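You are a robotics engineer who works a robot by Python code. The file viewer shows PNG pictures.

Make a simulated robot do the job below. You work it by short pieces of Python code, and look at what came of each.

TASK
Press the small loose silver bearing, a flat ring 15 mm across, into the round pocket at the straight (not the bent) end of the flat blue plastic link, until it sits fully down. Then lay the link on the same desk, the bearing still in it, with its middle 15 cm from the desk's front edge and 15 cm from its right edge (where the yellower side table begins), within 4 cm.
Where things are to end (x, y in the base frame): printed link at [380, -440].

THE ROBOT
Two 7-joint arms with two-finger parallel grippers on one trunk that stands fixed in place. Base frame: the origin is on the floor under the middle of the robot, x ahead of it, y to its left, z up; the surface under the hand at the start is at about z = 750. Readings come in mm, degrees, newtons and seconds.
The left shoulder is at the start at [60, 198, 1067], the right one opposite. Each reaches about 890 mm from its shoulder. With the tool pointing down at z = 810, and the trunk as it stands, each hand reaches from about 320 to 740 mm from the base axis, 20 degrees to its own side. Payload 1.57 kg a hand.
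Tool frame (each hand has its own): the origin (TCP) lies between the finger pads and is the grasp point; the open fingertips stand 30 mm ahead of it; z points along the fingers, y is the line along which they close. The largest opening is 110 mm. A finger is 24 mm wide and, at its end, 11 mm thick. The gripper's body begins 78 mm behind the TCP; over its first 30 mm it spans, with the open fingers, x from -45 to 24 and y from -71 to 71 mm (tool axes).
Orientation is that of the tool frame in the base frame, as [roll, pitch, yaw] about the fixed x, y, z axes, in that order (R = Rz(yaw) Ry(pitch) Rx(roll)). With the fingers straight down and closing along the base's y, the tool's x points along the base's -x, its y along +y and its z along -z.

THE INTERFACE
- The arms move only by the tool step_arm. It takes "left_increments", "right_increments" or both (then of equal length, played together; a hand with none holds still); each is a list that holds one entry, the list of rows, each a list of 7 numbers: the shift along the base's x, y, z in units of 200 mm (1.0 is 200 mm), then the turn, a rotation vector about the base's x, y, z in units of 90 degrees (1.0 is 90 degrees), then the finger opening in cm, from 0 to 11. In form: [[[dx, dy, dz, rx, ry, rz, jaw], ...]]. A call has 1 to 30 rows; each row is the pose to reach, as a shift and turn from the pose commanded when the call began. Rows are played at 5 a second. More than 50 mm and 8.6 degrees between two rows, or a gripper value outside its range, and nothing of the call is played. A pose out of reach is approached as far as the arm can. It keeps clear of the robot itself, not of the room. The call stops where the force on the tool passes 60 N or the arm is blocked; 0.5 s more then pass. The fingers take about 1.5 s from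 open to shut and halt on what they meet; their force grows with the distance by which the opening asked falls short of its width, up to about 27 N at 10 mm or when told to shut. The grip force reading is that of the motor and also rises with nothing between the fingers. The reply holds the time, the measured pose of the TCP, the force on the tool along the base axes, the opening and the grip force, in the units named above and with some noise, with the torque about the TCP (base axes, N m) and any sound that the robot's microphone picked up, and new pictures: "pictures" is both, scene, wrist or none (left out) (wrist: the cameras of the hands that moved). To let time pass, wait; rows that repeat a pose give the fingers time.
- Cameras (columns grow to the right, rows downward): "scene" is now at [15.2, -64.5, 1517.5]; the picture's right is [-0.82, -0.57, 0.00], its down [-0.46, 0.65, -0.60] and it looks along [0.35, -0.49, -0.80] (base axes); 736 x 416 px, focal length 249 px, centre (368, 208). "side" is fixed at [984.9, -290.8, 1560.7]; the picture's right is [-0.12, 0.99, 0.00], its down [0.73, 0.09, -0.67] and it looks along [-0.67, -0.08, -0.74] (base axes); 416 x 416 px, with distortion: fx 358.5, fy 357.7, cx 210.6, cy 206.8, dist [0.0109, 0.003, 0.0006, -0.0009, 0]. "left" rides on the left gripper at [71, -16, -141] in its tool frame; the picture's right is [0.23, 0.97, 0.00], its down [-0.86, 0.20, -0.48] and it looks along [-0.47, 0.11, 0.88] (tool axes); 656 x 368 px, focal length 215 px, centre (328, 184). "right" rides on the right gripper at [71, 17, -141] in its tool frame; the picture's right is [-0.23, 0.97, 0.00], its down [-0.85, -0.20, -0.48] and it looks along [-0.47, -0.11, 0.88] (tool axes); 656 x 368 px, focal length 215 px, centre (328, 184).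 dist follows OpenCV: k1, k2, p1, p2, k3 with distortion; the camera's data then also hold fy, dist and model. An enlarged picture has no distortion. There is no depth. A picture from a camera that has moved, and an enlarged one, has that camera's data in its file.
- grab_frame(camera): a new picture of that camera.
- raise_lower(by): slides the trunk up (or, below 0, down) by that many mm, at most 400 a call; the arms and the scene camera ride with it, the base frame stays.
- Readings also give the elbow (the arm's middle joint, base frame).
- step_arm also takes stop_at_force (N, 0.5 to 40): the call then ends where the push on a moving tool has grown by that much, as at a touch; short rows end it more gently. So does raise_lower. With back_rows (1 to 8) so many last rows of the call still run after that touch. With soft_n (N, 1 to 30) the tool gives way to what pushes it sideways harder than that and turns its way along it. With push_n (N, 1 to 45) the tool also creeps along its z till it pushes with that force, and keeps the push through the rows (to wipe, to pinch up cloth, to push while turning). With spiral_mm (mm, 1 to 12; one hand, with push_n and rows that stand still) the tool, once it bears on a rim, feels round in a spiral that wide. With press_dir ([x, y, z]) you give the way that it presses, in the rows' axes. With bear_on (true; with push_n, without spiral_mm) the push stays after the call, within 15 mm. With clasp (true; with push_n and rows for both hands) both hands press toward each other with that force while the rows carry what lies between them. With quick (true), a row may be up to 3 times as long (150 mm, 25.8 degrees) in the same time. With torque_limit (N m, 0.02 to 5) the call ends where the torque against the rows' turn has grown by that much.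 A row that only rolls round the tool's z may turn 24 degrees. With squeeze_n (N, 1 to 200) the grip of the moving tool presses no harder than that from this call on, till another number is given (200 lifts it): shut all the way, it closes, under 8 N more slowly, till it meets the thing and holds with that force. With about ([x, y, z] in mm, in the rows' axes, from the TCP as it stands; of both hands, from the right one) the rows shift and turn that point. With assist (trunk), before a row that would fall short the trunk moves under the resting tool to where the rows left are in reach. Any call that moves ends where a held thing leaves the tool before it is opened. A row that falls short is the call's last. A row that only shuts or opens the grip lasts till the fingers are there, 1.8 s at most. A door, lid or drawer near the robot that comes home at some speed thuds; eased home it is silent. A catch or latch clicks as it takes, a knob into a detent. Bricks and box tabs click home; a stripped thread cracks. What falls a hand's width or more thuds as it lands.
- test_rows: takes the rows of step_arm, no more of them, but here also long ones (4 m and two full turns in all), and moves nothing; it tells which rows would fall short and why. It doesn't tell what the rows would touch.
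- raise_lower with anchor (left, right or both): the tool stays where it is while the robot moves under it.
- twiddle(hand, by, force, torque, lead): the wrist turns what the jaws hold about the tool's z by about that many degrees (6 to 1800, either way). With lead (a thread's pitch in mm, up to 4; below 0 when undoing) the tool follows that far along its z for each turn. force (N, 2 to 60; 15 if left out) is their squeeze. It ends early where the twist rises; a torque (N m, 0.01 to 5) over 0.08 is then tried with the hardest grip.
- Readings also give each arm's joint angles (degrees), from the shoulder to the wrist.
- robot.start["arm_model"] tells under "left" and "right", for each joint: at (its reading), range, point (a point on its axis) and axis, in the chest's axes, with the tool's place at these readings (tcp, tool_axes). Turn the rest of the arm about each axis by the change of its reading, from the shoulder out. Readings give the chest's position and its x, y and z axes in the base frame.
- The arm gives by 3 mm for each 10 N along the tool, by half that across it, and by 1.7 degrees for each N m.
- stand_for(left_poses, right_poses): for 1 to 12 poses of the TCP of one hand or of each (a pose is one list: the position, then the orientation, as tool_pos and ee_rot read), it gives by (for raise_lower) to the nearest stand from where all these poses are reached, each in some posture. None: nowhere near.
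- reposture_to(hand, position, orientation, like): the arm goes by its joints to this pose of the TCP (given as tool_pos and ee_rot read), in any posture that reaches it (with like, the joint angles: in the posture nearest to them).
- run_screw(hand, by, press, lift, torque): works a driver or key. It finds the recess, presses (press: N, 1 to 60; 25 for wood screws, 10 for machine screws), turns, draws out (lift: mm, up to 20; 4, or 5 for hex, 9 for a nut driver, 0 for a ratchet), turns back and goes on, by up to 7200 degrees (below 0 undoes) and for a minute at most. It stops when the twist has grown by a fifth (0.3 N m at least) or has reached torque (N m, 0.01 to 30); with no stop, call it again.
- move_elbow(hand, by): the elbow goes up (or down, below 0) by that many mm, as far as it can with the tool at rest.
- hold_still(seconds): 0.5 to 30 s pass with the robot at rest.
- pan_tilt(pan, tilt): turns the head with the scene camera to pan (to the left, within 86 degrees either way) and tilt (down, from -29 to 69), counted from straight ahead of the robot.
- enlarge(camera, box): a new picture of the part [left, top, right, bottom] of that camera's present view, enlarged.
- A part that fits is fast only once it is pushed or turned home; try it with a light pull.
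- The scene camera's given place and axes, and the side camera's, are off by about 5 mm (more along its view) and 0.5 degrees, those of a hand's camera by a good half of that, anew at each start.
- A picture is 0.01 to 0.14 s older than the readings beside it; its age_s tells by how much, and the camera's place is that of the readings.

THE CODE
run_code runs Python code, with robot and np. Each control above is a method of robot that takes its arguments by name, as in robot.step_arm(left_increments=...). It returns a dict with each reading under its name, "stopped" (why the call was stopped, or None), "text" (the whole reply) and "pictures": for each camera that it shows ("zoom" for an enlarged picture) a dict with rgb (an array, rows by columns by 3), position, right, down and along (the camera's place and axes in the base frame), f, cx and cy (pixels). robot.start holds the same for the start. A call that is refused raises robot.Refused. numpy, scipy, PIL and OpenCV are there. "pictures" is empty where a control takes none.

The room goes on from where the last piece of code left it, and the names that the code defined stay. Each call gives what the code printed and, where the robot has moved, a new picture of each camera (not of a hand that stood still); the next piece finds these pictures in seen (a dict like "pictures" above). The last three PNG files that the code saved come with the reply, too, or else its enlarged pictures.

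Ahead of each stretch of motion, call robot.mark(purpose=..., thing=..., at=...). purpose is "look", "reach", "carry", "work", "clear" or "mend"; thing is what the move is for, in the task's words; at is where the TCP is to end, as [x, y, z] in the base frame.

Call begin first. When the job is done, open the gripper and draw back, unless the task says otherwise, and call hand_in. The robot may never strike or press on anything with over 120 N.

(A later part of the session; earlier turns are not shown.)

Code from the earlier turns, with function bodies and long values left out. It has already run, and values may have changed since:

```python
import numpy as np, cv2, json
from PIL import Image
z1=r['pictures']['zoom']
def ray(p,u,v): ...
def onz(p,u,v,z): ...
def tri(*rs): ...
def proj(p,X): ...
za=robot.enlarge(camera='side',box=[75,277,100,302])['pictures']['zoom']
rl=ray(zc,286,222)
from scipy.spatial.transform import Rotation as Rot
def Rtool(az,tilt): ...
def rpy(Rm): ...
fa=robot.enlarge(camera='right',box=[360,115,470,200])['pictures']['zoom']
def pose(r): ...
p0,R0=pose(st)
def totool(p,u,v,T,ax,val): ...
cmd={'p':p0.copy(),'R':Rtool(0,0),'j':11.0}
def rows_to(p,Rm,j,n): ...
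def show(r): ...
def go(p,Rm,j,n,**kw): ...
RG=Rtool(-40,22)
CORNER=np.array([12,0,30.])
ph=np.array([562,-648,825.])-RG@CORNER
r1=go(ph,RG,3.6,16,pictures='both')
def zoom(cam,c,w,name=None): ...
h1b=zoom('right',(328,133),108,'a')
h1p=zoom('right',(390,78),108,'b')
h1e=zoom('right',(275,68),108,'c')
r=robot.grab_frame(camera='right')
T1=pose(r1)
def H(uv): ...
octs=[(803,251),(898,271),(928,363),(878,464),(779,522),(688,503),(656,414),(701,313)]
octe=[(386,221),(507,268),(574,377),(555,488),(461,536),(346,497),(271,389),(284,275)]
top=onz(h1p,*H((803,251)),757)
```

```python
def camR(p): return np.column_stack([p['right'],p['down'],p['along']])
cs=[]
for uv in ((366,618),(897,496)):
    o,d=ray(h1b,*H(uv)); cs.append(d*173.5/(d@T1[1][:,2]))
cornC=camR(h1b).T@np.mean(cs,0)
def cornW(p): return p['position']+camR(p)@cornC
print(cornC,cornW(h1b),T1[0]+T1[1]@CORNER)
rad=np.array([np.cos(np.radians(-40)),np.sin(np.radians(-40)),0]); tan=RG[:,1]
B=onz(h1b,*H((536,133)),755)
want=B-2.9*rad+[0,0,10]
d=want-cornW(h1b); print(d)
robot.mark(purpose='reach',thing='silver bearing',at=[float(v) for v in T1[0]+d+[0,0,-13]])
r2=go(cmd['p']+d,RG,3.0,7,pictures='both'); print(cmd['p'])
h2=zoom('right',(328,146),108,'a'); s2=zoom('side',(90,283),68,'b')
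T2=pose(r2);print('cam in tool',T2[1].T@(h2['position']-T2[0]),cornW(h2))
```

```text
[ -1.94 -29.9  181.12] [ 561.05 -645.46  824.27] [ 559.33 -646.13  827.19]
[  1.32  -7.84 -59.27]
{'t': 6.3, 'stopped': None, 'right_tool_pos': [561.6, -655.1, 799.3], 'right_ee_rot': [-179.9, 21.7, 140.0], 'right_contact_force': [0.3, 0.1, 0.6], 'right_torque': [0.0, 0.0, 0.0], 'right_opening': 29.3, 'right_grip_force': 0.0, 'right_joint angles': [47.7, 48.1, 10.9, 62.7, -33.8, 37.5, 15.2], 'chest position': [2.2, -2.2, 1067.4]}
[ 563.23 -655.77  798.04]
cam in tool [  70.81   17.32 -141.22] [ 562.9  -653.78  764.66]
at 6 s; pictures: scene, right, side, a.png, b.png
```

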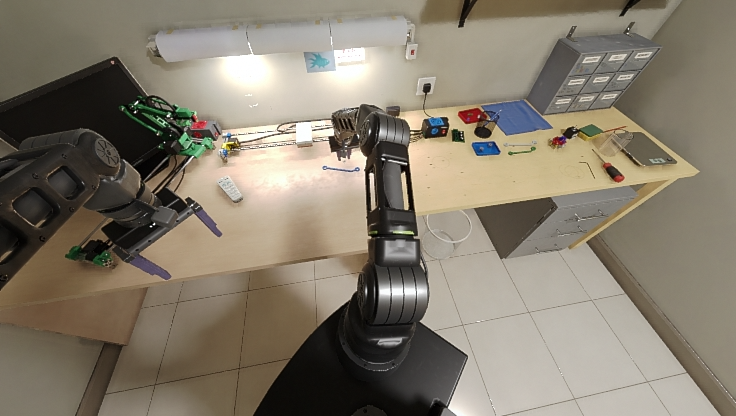

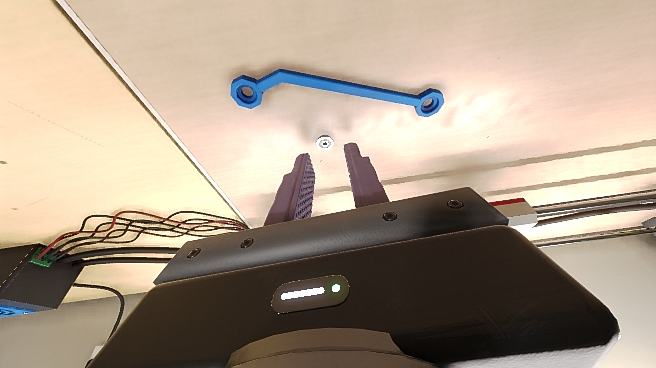

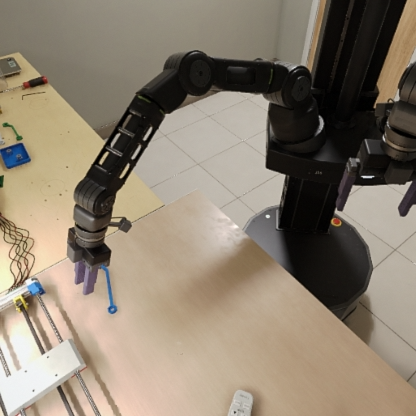

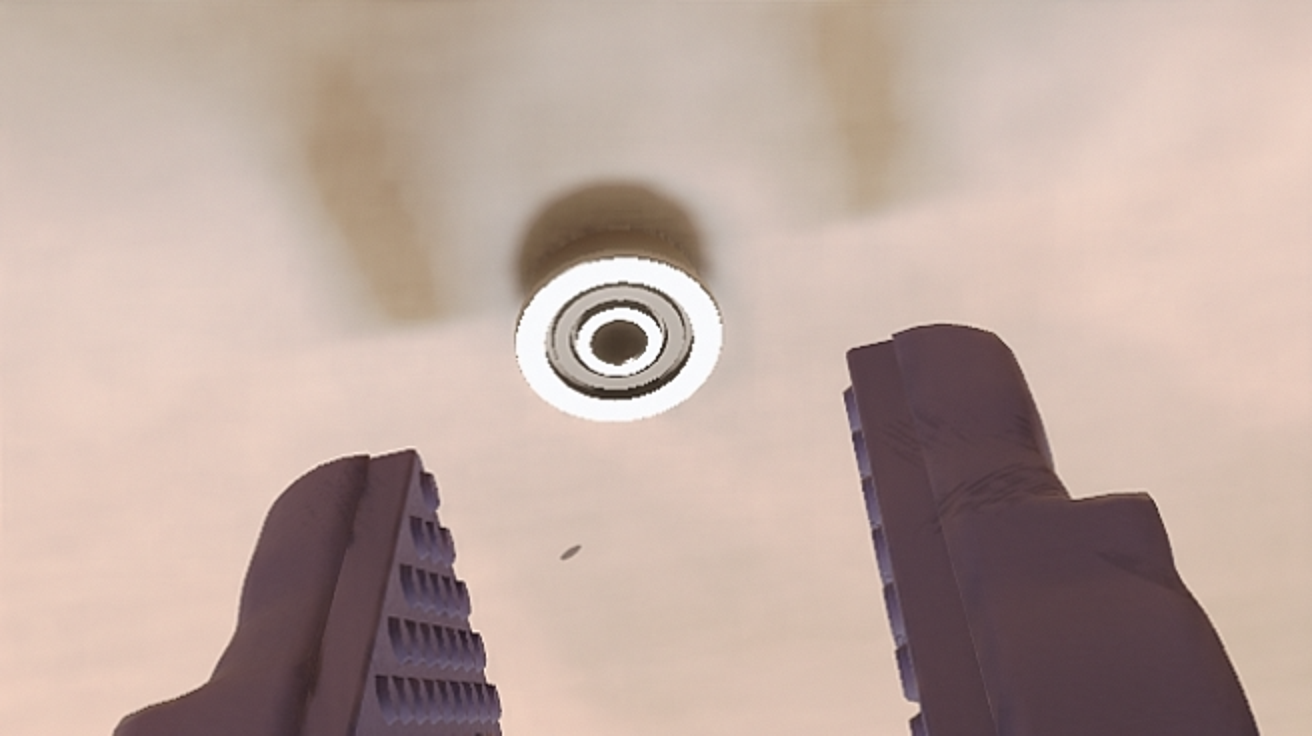

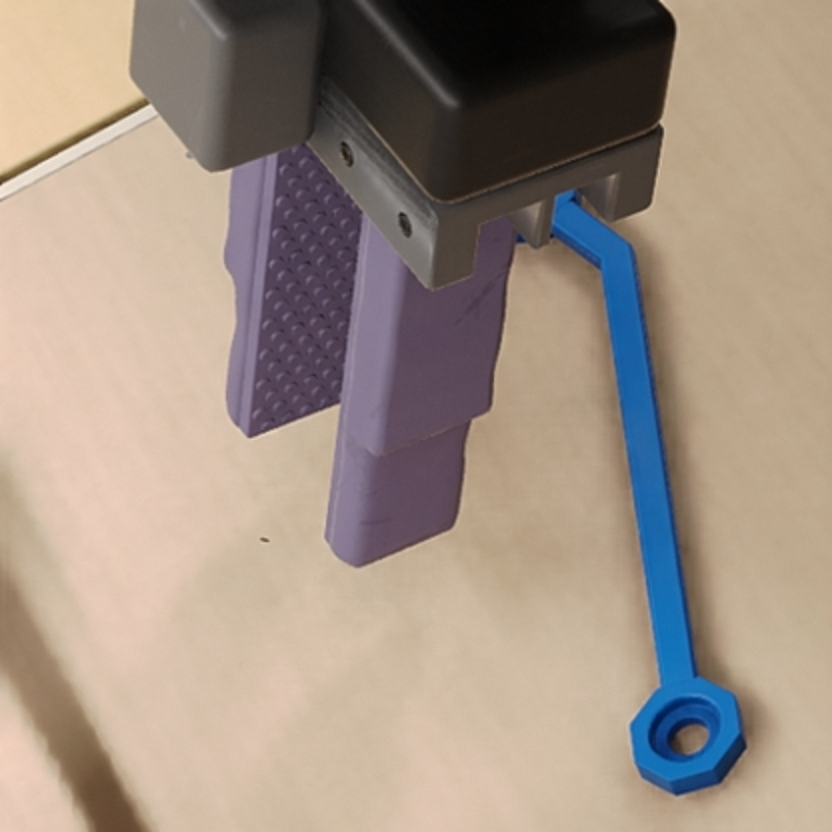

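```python
print(tri(ray(h1b,*H((536,133))),ray(h2,*H((619,341)))))
print(tri(ray(h1b,*H((504,339))),ray(h2,*H((571,552)))))
from scipy.ndimage import map_coordinates
def circ_fit(p,c,r0,r1,sign,ch=2,angs=range(0,360,5)):
    im=p['rgb'][...,ch].astype(float); pts=[]
    rr=np.arange(r0,r1,0.02)
    for a in angs:
        u=np.array([np.cos(np.radians(a)),np.sin(np.radians(a)),0])
        uv=np.array([proj(p,c+u*x) for x in rr]); v=map_coordinates(im,[uv[:,1],uv[:,0]],order=3)
        g=np.gradient(v)*sign; pts.append((c+u*rr[np.argmax(g)])[:2])
    pts=np.array(pts); keep=np.ones(len(pts),bool)
    for it in range(4):
        q=pts[keep]-c[:2]; s=np.linalg.lstsq(np.c_[2*q,np.ones(len(q))],(q**2).sum(1),rcond=None)[0]; cc=s[:2]+c[:2]; R_=np.sqrt(s[2]+s[:2]@s[:2])
        e=np.linalg.norm(pts-cc,axis=1)-R_; keep=abs(e)<max(2*e[keep].std(),0.05)
    return cc,round(2*R_,3),round(e[keep].std(),3),keep.sum()
for p,uv in ((h1b,(536,133)),(h2,(619,341))):
    c=onz(p,*H(uv),755); print(c,circ_fit(p,c,6.5,8.3,-1),circ_fit(p,c,4.9,6.3,1))
for uv in ((415,449),(847,352)):
    o,d=ray(h2,*H(uv)); print(o+d*173.5/(d@T2[1][:,2]))
h2p=zoom('right',(425,101),108,'a'); h2e=zoom('right',(260,90),108,'b'); c2=zoom('scene',(343,160),60,'c')
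```

```text
(array([ 563.56, -654.38,  757.1 ]), [np.float64(0.27555165436186824), np.float64(0.27555165436188633)])
(array([ 576.17, -676.77,  751.89]), [np.float64(0.2777176939959017), np.float64(0.2777176939961196)])
[ 564.59 -655.16  755.  ] (array([ 564.65, -655.29]), np.float64(15.008), np.float64(0.025), np.int64(64)) (array([ 564.67, -655.31]), np.float64(10.771), np.float64(0.035), np.int64(55))
[ 564.54 -655.86  755.  ] (array([ 564.6 , -655.95]), np.float64(14.985), np.float64(0.023), np.int64(59)) (array([ 564.63, -655.95]), np.float64(10.79), np.float64(0.034), np.int64(57))
[ 553.09 -665.68  764.69]
[ 572.91 -642.01  764.62]
at 6 s; pictures: a.png, b.png, c.png
```

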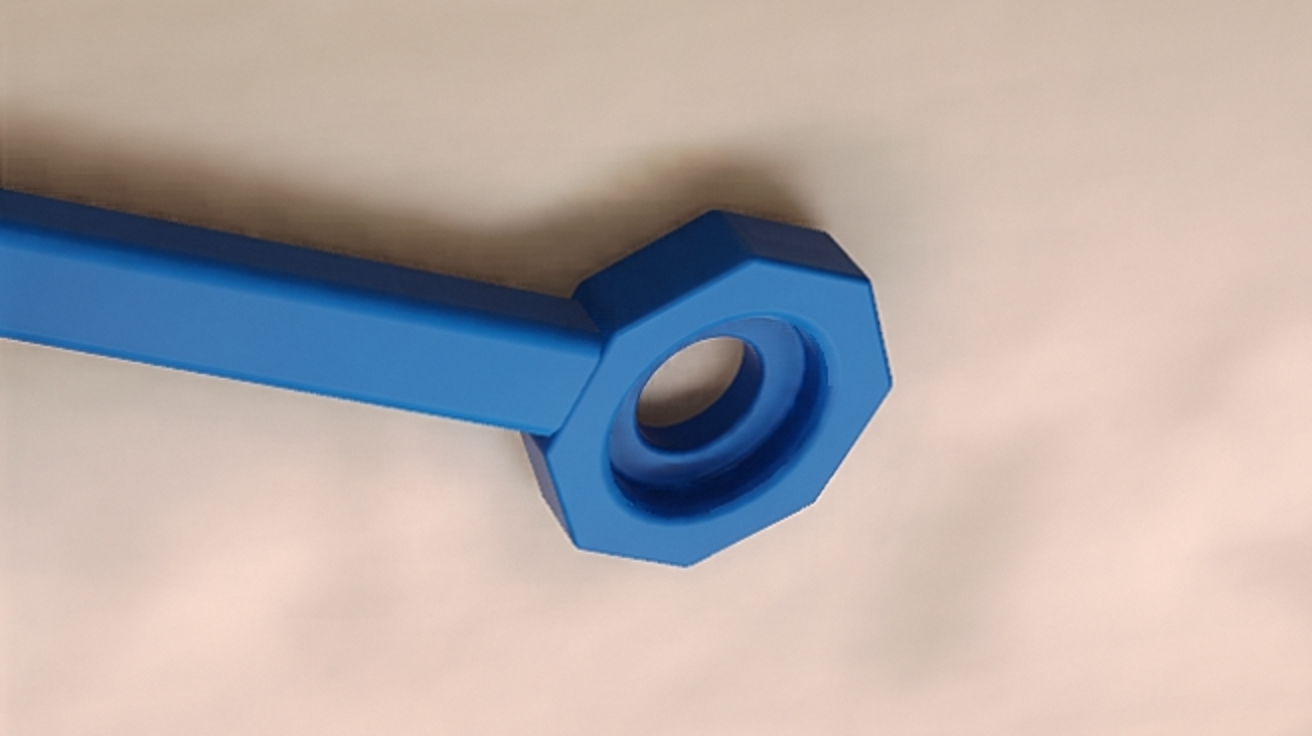

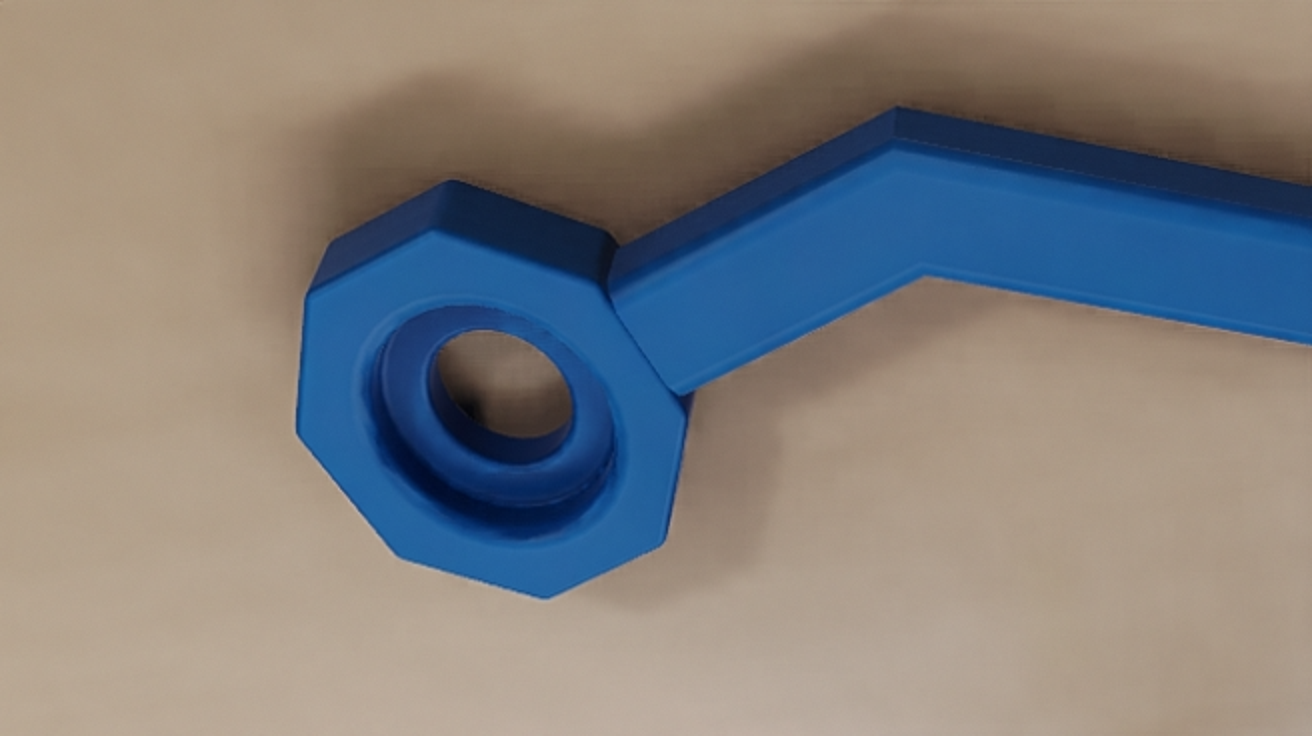

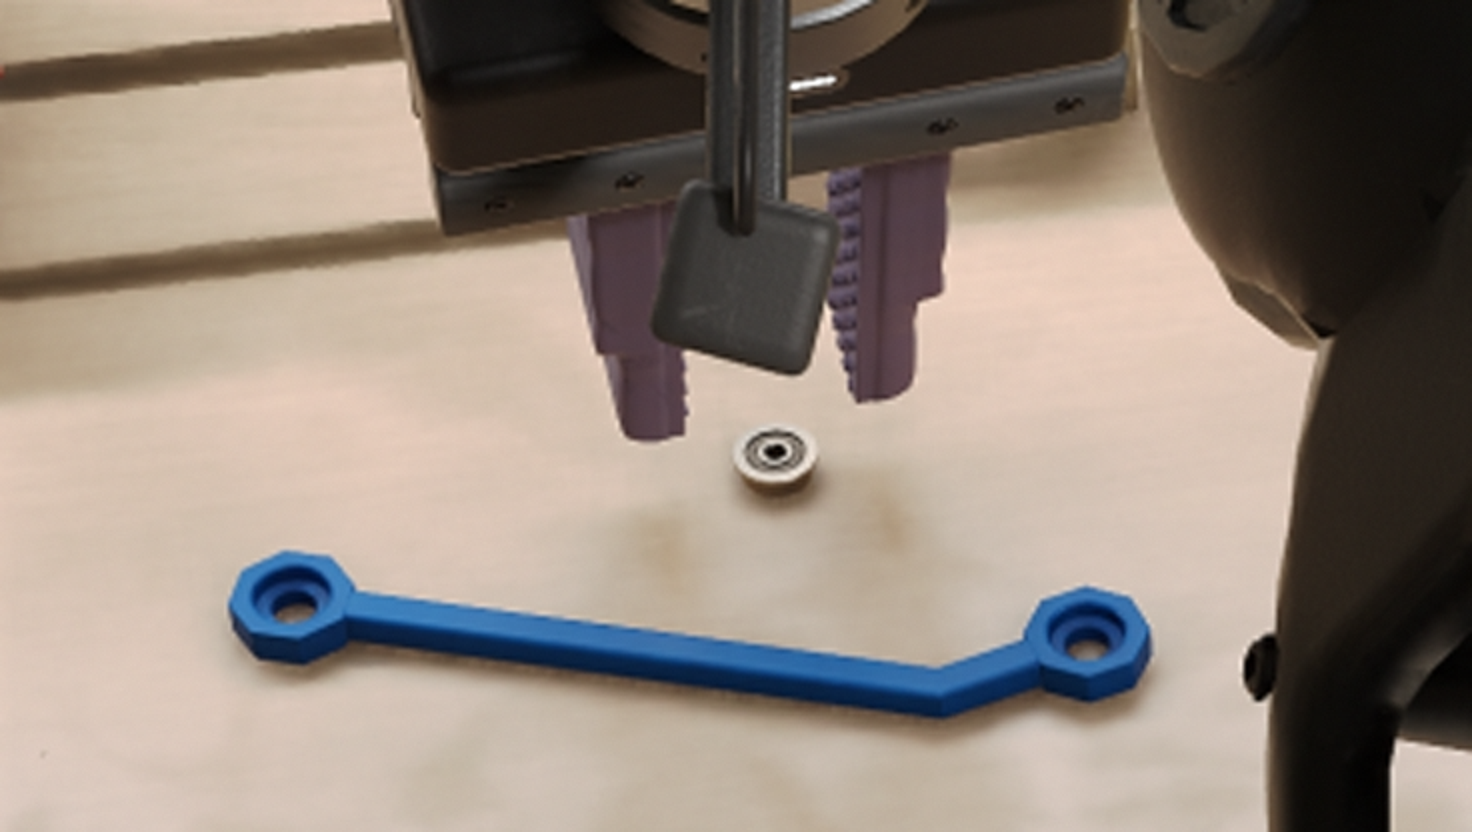

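```python
B=np.array([564.65,-656.0,754.9])
want=B-3.0*rad+[0,0,-3.1]
d=want-np.array([563.0,-653.85,764.65]); print(d)
r3=go(cmd['p']+d,RG,2.3,5,stop_at_force=3,pictures='none'); print(cmd['p'])
h3=zoom('right',(328,146),108,'a'); s3=zoom('side',(90,283),68,'b'); c3=zoom('scene',(343,160),60,'c')
T3=pose(r3);print('cam in tool',T3[1].T@(h3['position']-T3[0]),cornW(h3), circ_fit(h3,B,6.3,8.5,-1))
```

```text
[ -0.65  -0.22 -12.85]
{'t': 7.6, 'stopped': None, 'right_tool_pos': [561.6, -654.1, 787.1], 'right_ee_rot': [-179.7, 21.8, 140.1], 'right_contact_force': [-1.1, -0.6, -0.4], 'right_torque': [0.0, -0.05, 0.02], 'right_opening': 24.5, 'right_grip_force': 0.1, 'right_joint angles': [47.7, 49.4, 10.3, 62.6, -34.1, 36.2, 15.5], 'chest position': [2.2, -2.2, 1067.4]}
[ 562.58 -655.99  785.19]
cam in tool [  70.56   17.57 -140.43] [ 563.72 -653.16  752.06] (array([ 564.98, -655.66]), np.float64(14.363), np.float64(0.688), np.int64(69))
at 8 s; pictures: scene, right, side, a.png, b.png, c.png
```

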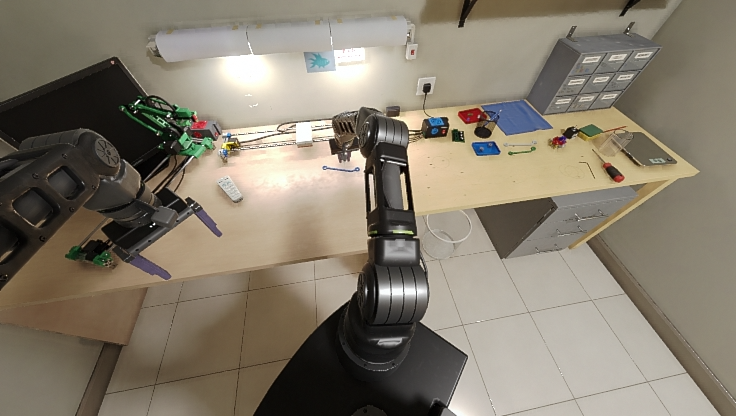

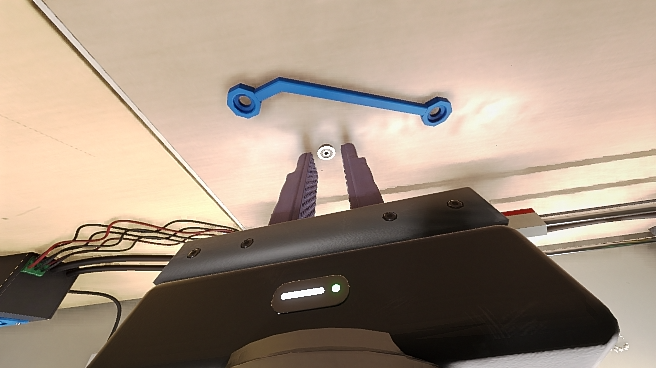

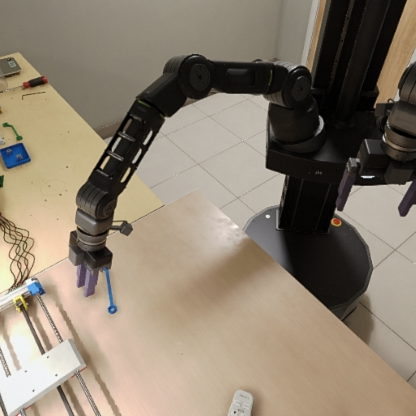

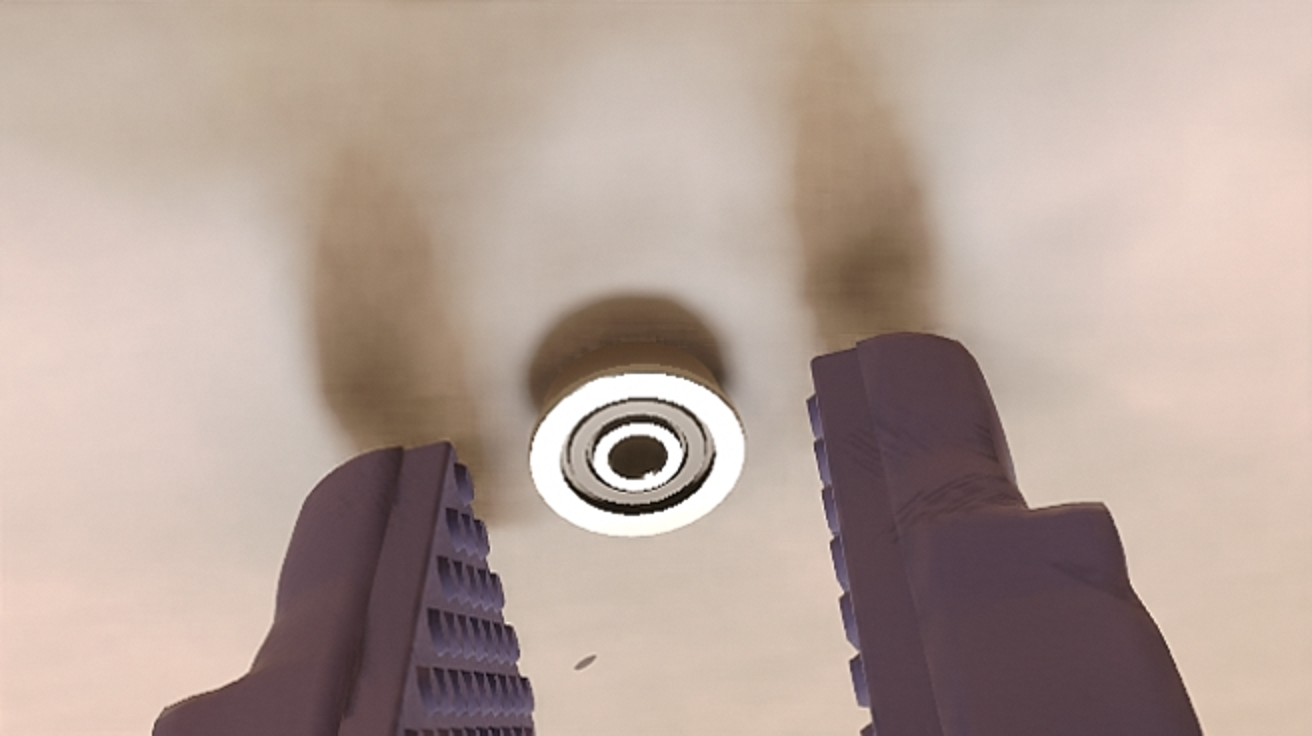

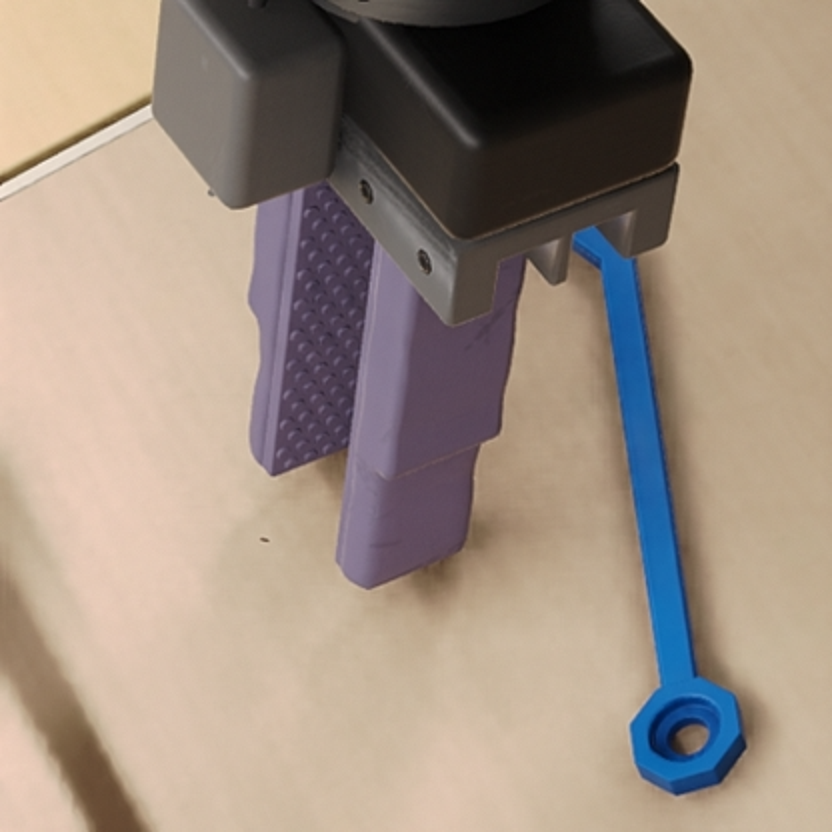

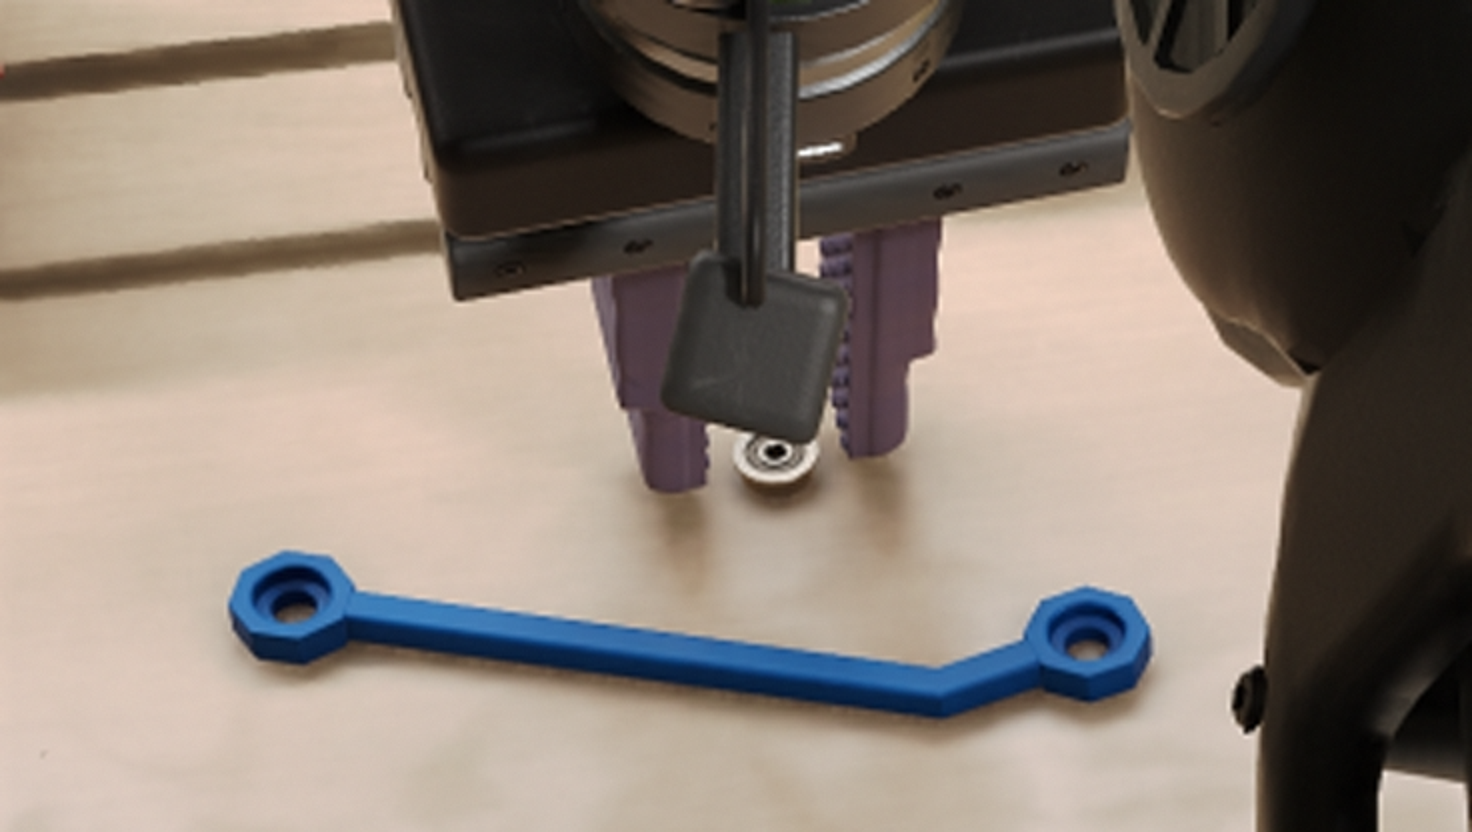

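```python
c=onz(h3,*H((638,456)),755); print(c,circ_fit(h3,c,6.8,8.2,-1),circ_fit(h3,c,4.9,6.3,1))
h3p=zoom('right',(430,110),108,'b')
r4=robot.step_arm(right_increments=[[[0,0,0,0,0,0,1.7],[0,0,0,0,0,0,0],[0,0,0,0,0,0,0]]],pictures='none'); cmd['j']=0; show(r4)
h4=zoom('right',(328,146),108,'a')
```

```text
[ 565.65 -654.96  755.  ] (array([ 565.65, -655.07]), np.float64(14.965), np.float64(0.022), np.int64(61)) (array([ 565.69, -655.08]), np.float64(10.803), np.float64(0.032), np.int64(56))
{'t': 9.2, 'stopped': None, 'right_tool_pos': [561.6, -653.7, 786.8], 'right_ee_rot': [-180.0, 21.8, 140.1], 'right_contact_force': [0.7, -0.8, 0.0], 'right_torque': [0.0, 0.0, 0.02], 'right_opening': 0.2, 'right_grip_force': 20.1, 'right_joint angles': [47.9, 49.4, 10.5, 62.6, -33.9, 36.1, 15.3], 'chest position': [2.1, -2.1, 1067.3]}
at 9 s; pictures: scene, right, side, b.png, a.png
```

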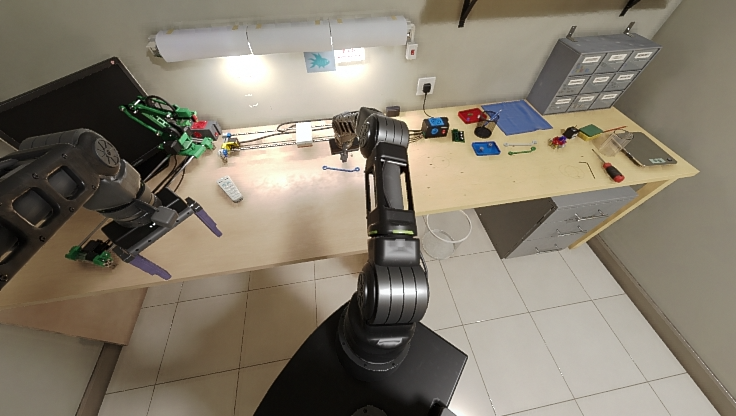

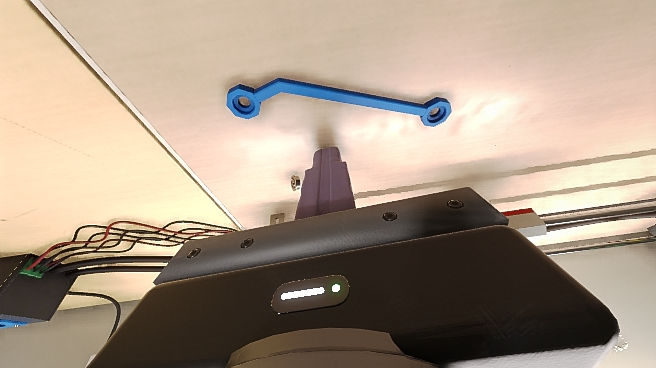

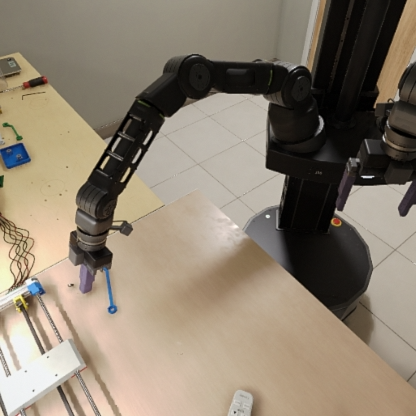

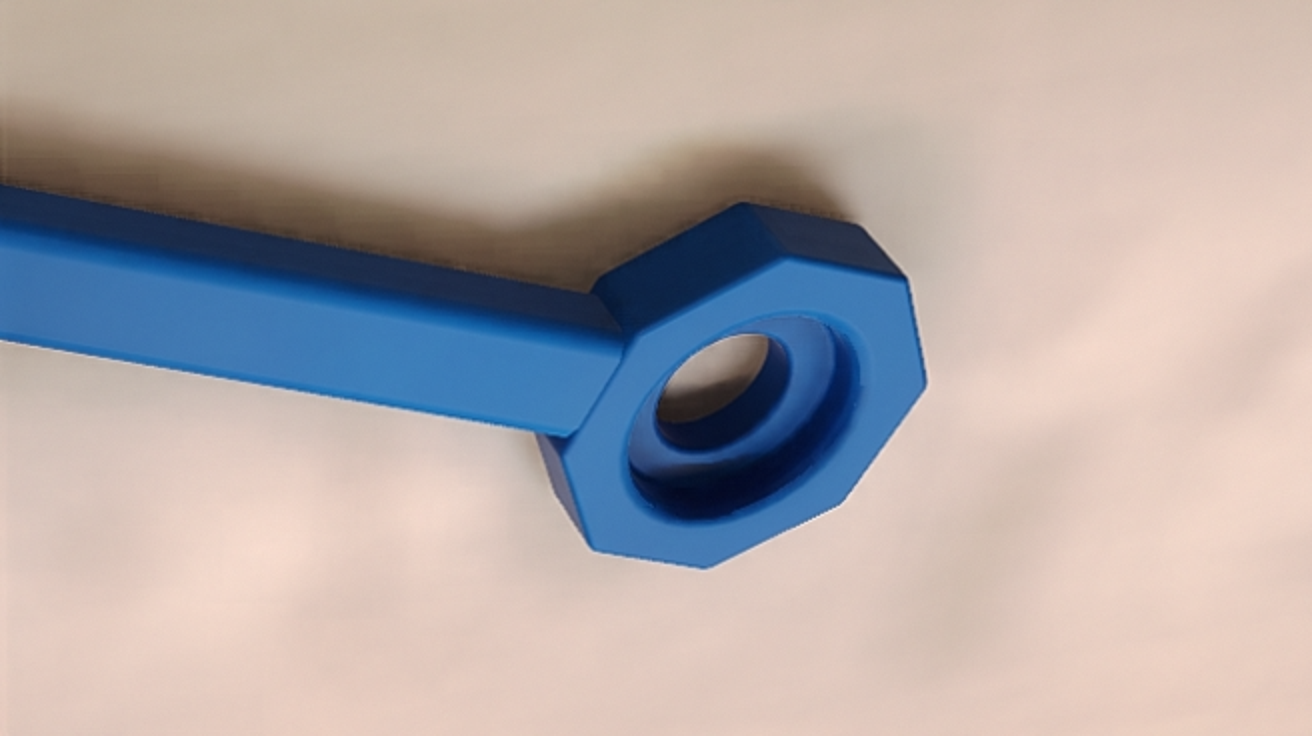

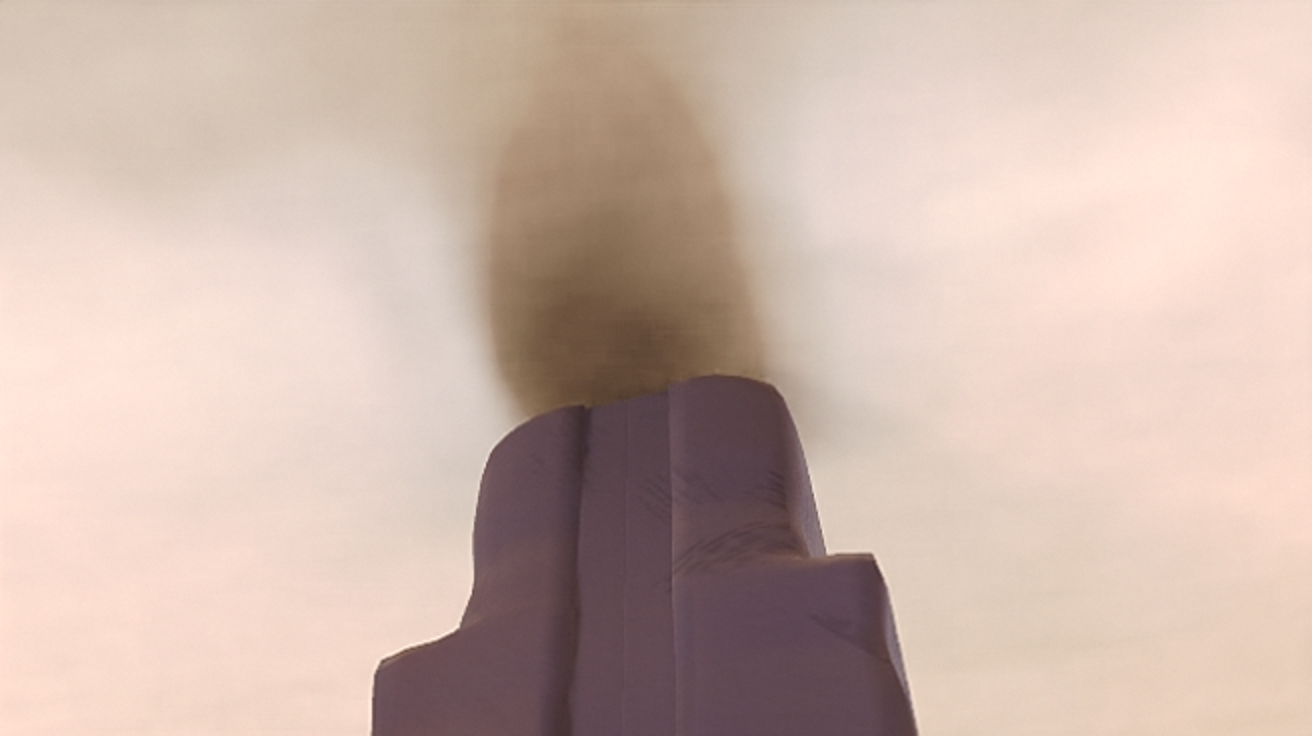

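```python
h5=zoom('right',(296,183),108,'a'); s5=zoom('side',(72,283),50,'b'); c5=zoom('scene',(350,155),50,'c')
```

```text
at 10 s; pictures: a.png, b.png, c.png
```

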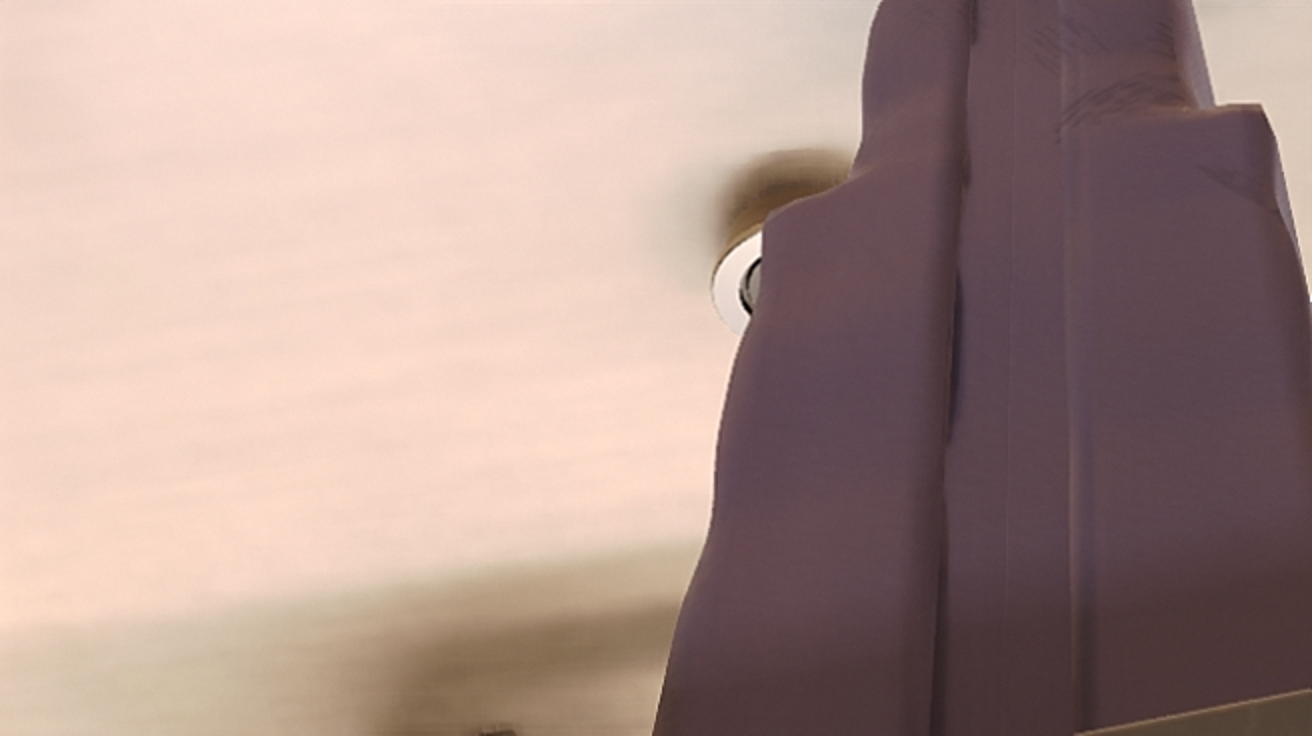

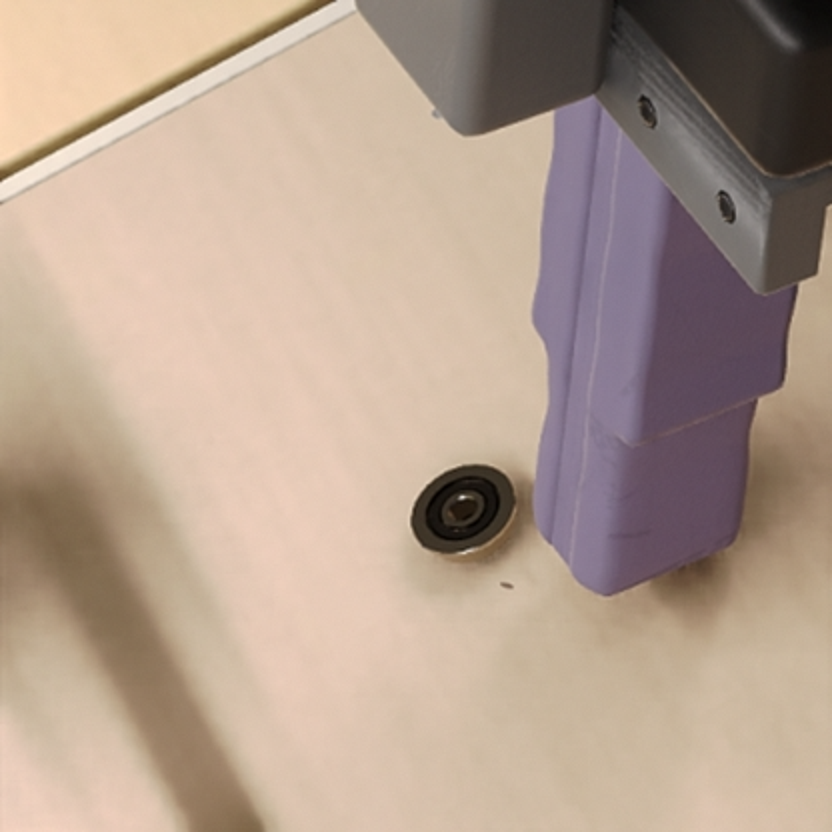

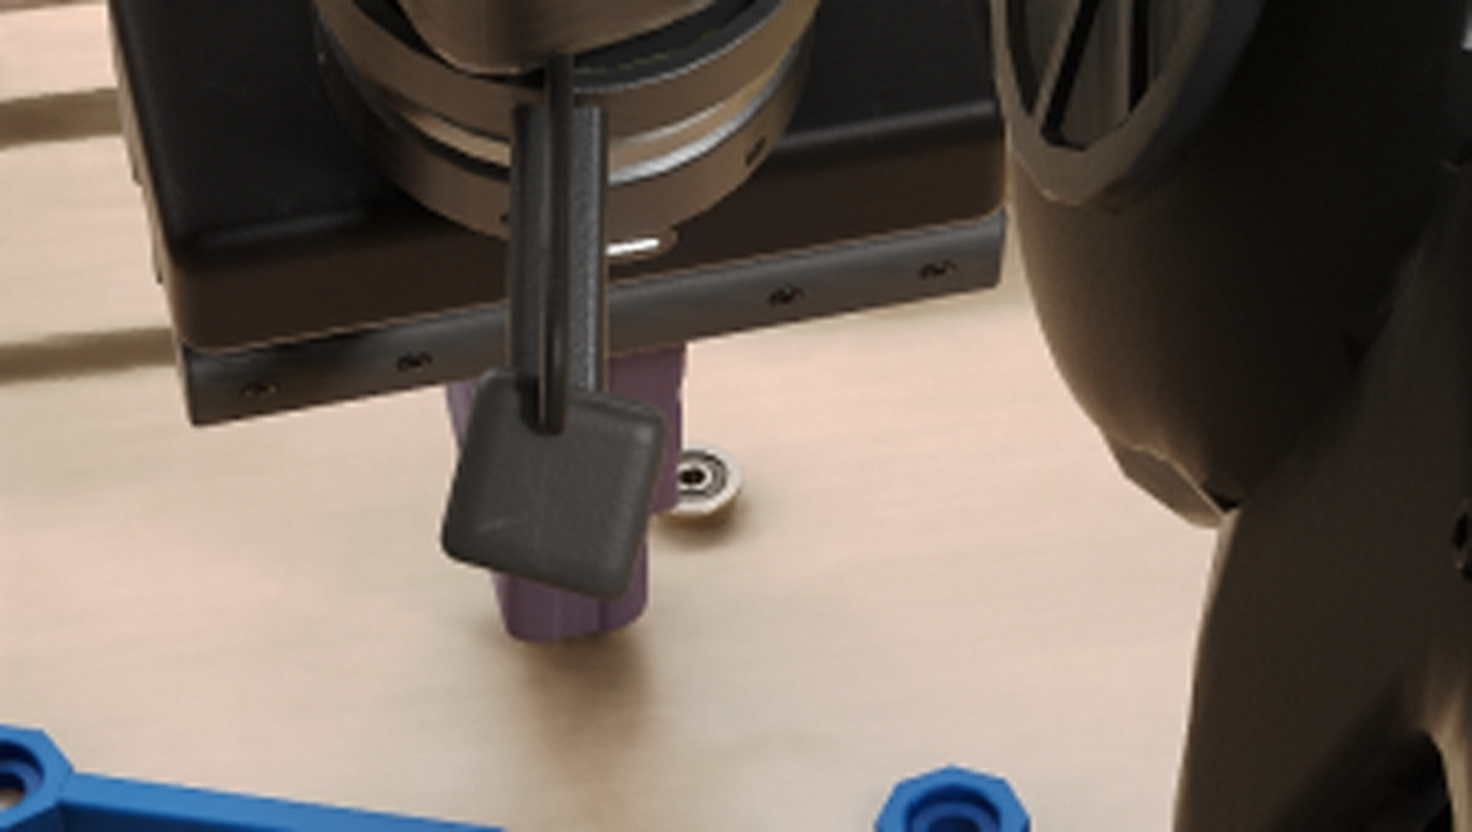

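```python
old=onz(za,209,196,750.5); new=onz(s5,*H((463,509)),750.5); print(old,new,new-old)
B2=np.array([565.3,-655.4,755])+(new-old); print(B2,np.hypot(B2[0]-60,B2[1]+198),proj(h5,B2)*2, onz(h5,*H((711,290)),755))
RG2=Rtool(-41,25); rad=np.array([np.cos(np.radians(-41)),np.sin(np.radians(-41)),0]); tan=RG2[:,1]
off=cornW(h4)-(cmd['p']+RG@CORNER); print('off',off)
def path_rows(pts):  # pts: list of (corner position, R, jaw)
    out=[]
    for c,Rm,j in pts:
        p=np.array(c)-off-Rm@CORNER
        out.append([*map(float,(p-cmd['p'])/200),*map(float,Rot.from_matrix(Rm@cmd['R'].T).as_rotvec(degrees=True)/90),float(j)])
    return out,p
def Rint(Ra,Rb,s): return Rot.from_rotvec(Rot.from_matrix(Rb@Ra.T).as_rotvec()*s).as_matrix()@Ra
c0=cornW(h4); c1=B2-1.5*rad; c1[2]=763
ss=[0.0,0.12,0.4,0.7,0.92,1,1]; zz=[0.4,0.85,1,1,1,1,1]; jj=[0,1.0,2.0,2.8,2.8,2.8,2.8]
pts=[([*(c0+(c1-c0)*s)[:2],c0[2]+(c1[2]-c0[2])*z],Rint(RG,RG2,s),j) for s,z,j in zip(ss,zz,jj)]
rows,pe=path_rows(pts)
rows2,_=path_rows(pts+[(c1+3*rad+[0,0,-15],RG2,2.8)])
print(robot.test_rows(right_increments=[rows2])['text'])
```

```text
[ 566.34 -655.3   750.5 ] [ 569.72 -687.3   750.5 ] [  3.38 -31.99  -0.  ]
[ 568.68 -687.39  755.  ] 705.8756284436773 [818.54 297.24] [ 561.24 -691.06  755.  ]
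off [ 0.12  2.32 -1.56]
every row is in reach
at 10 s; pictures: scene, side
```

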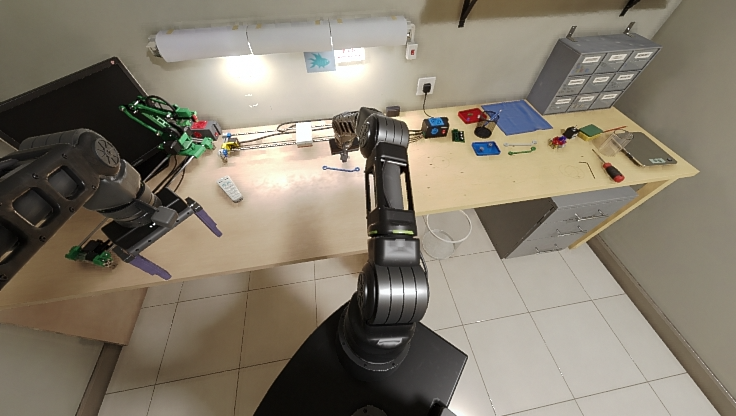

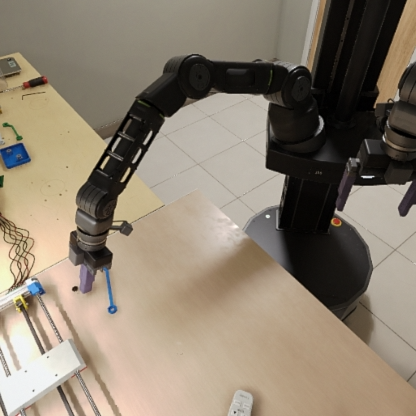

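```python
robot.mark(purpose='mend',thing='silver bearing',at=[float(v) for v in pe+[0,0,-12]])
r6=robot.step_arm(right_increments=[rows],pictures='none'); cmd.update(p=pe,R=RG2,j=2.8); show(r6)
h6=zoom('right',(328,146),108,'a'); print(cornW(h6),c1)
```

```text
{'t': 11.3, 'stopped': None, 'right_tool_pos': [565.6, -685.8, 797.9], 'right_ee_rot': [180.0, 24.9, 139.0], 'right_contact_force': [-0.2, 0.2, 0.3], 'right_torque': [0.03, 0.03, 0.03], 'right_opening': 28.0, 'right_grip_force': 0.1, 'right_joint angles': [49.6, 51.1, 11.3, 57.1, -32.7, 36.0, 12.5], 'chest position': [2.2, -2.3, 1067.4]}
[ 567.75 -688.18  762.85] [ 567.55 -686.41  763.  ]
at 11 s; pictures: scene, right, side, a.png
```

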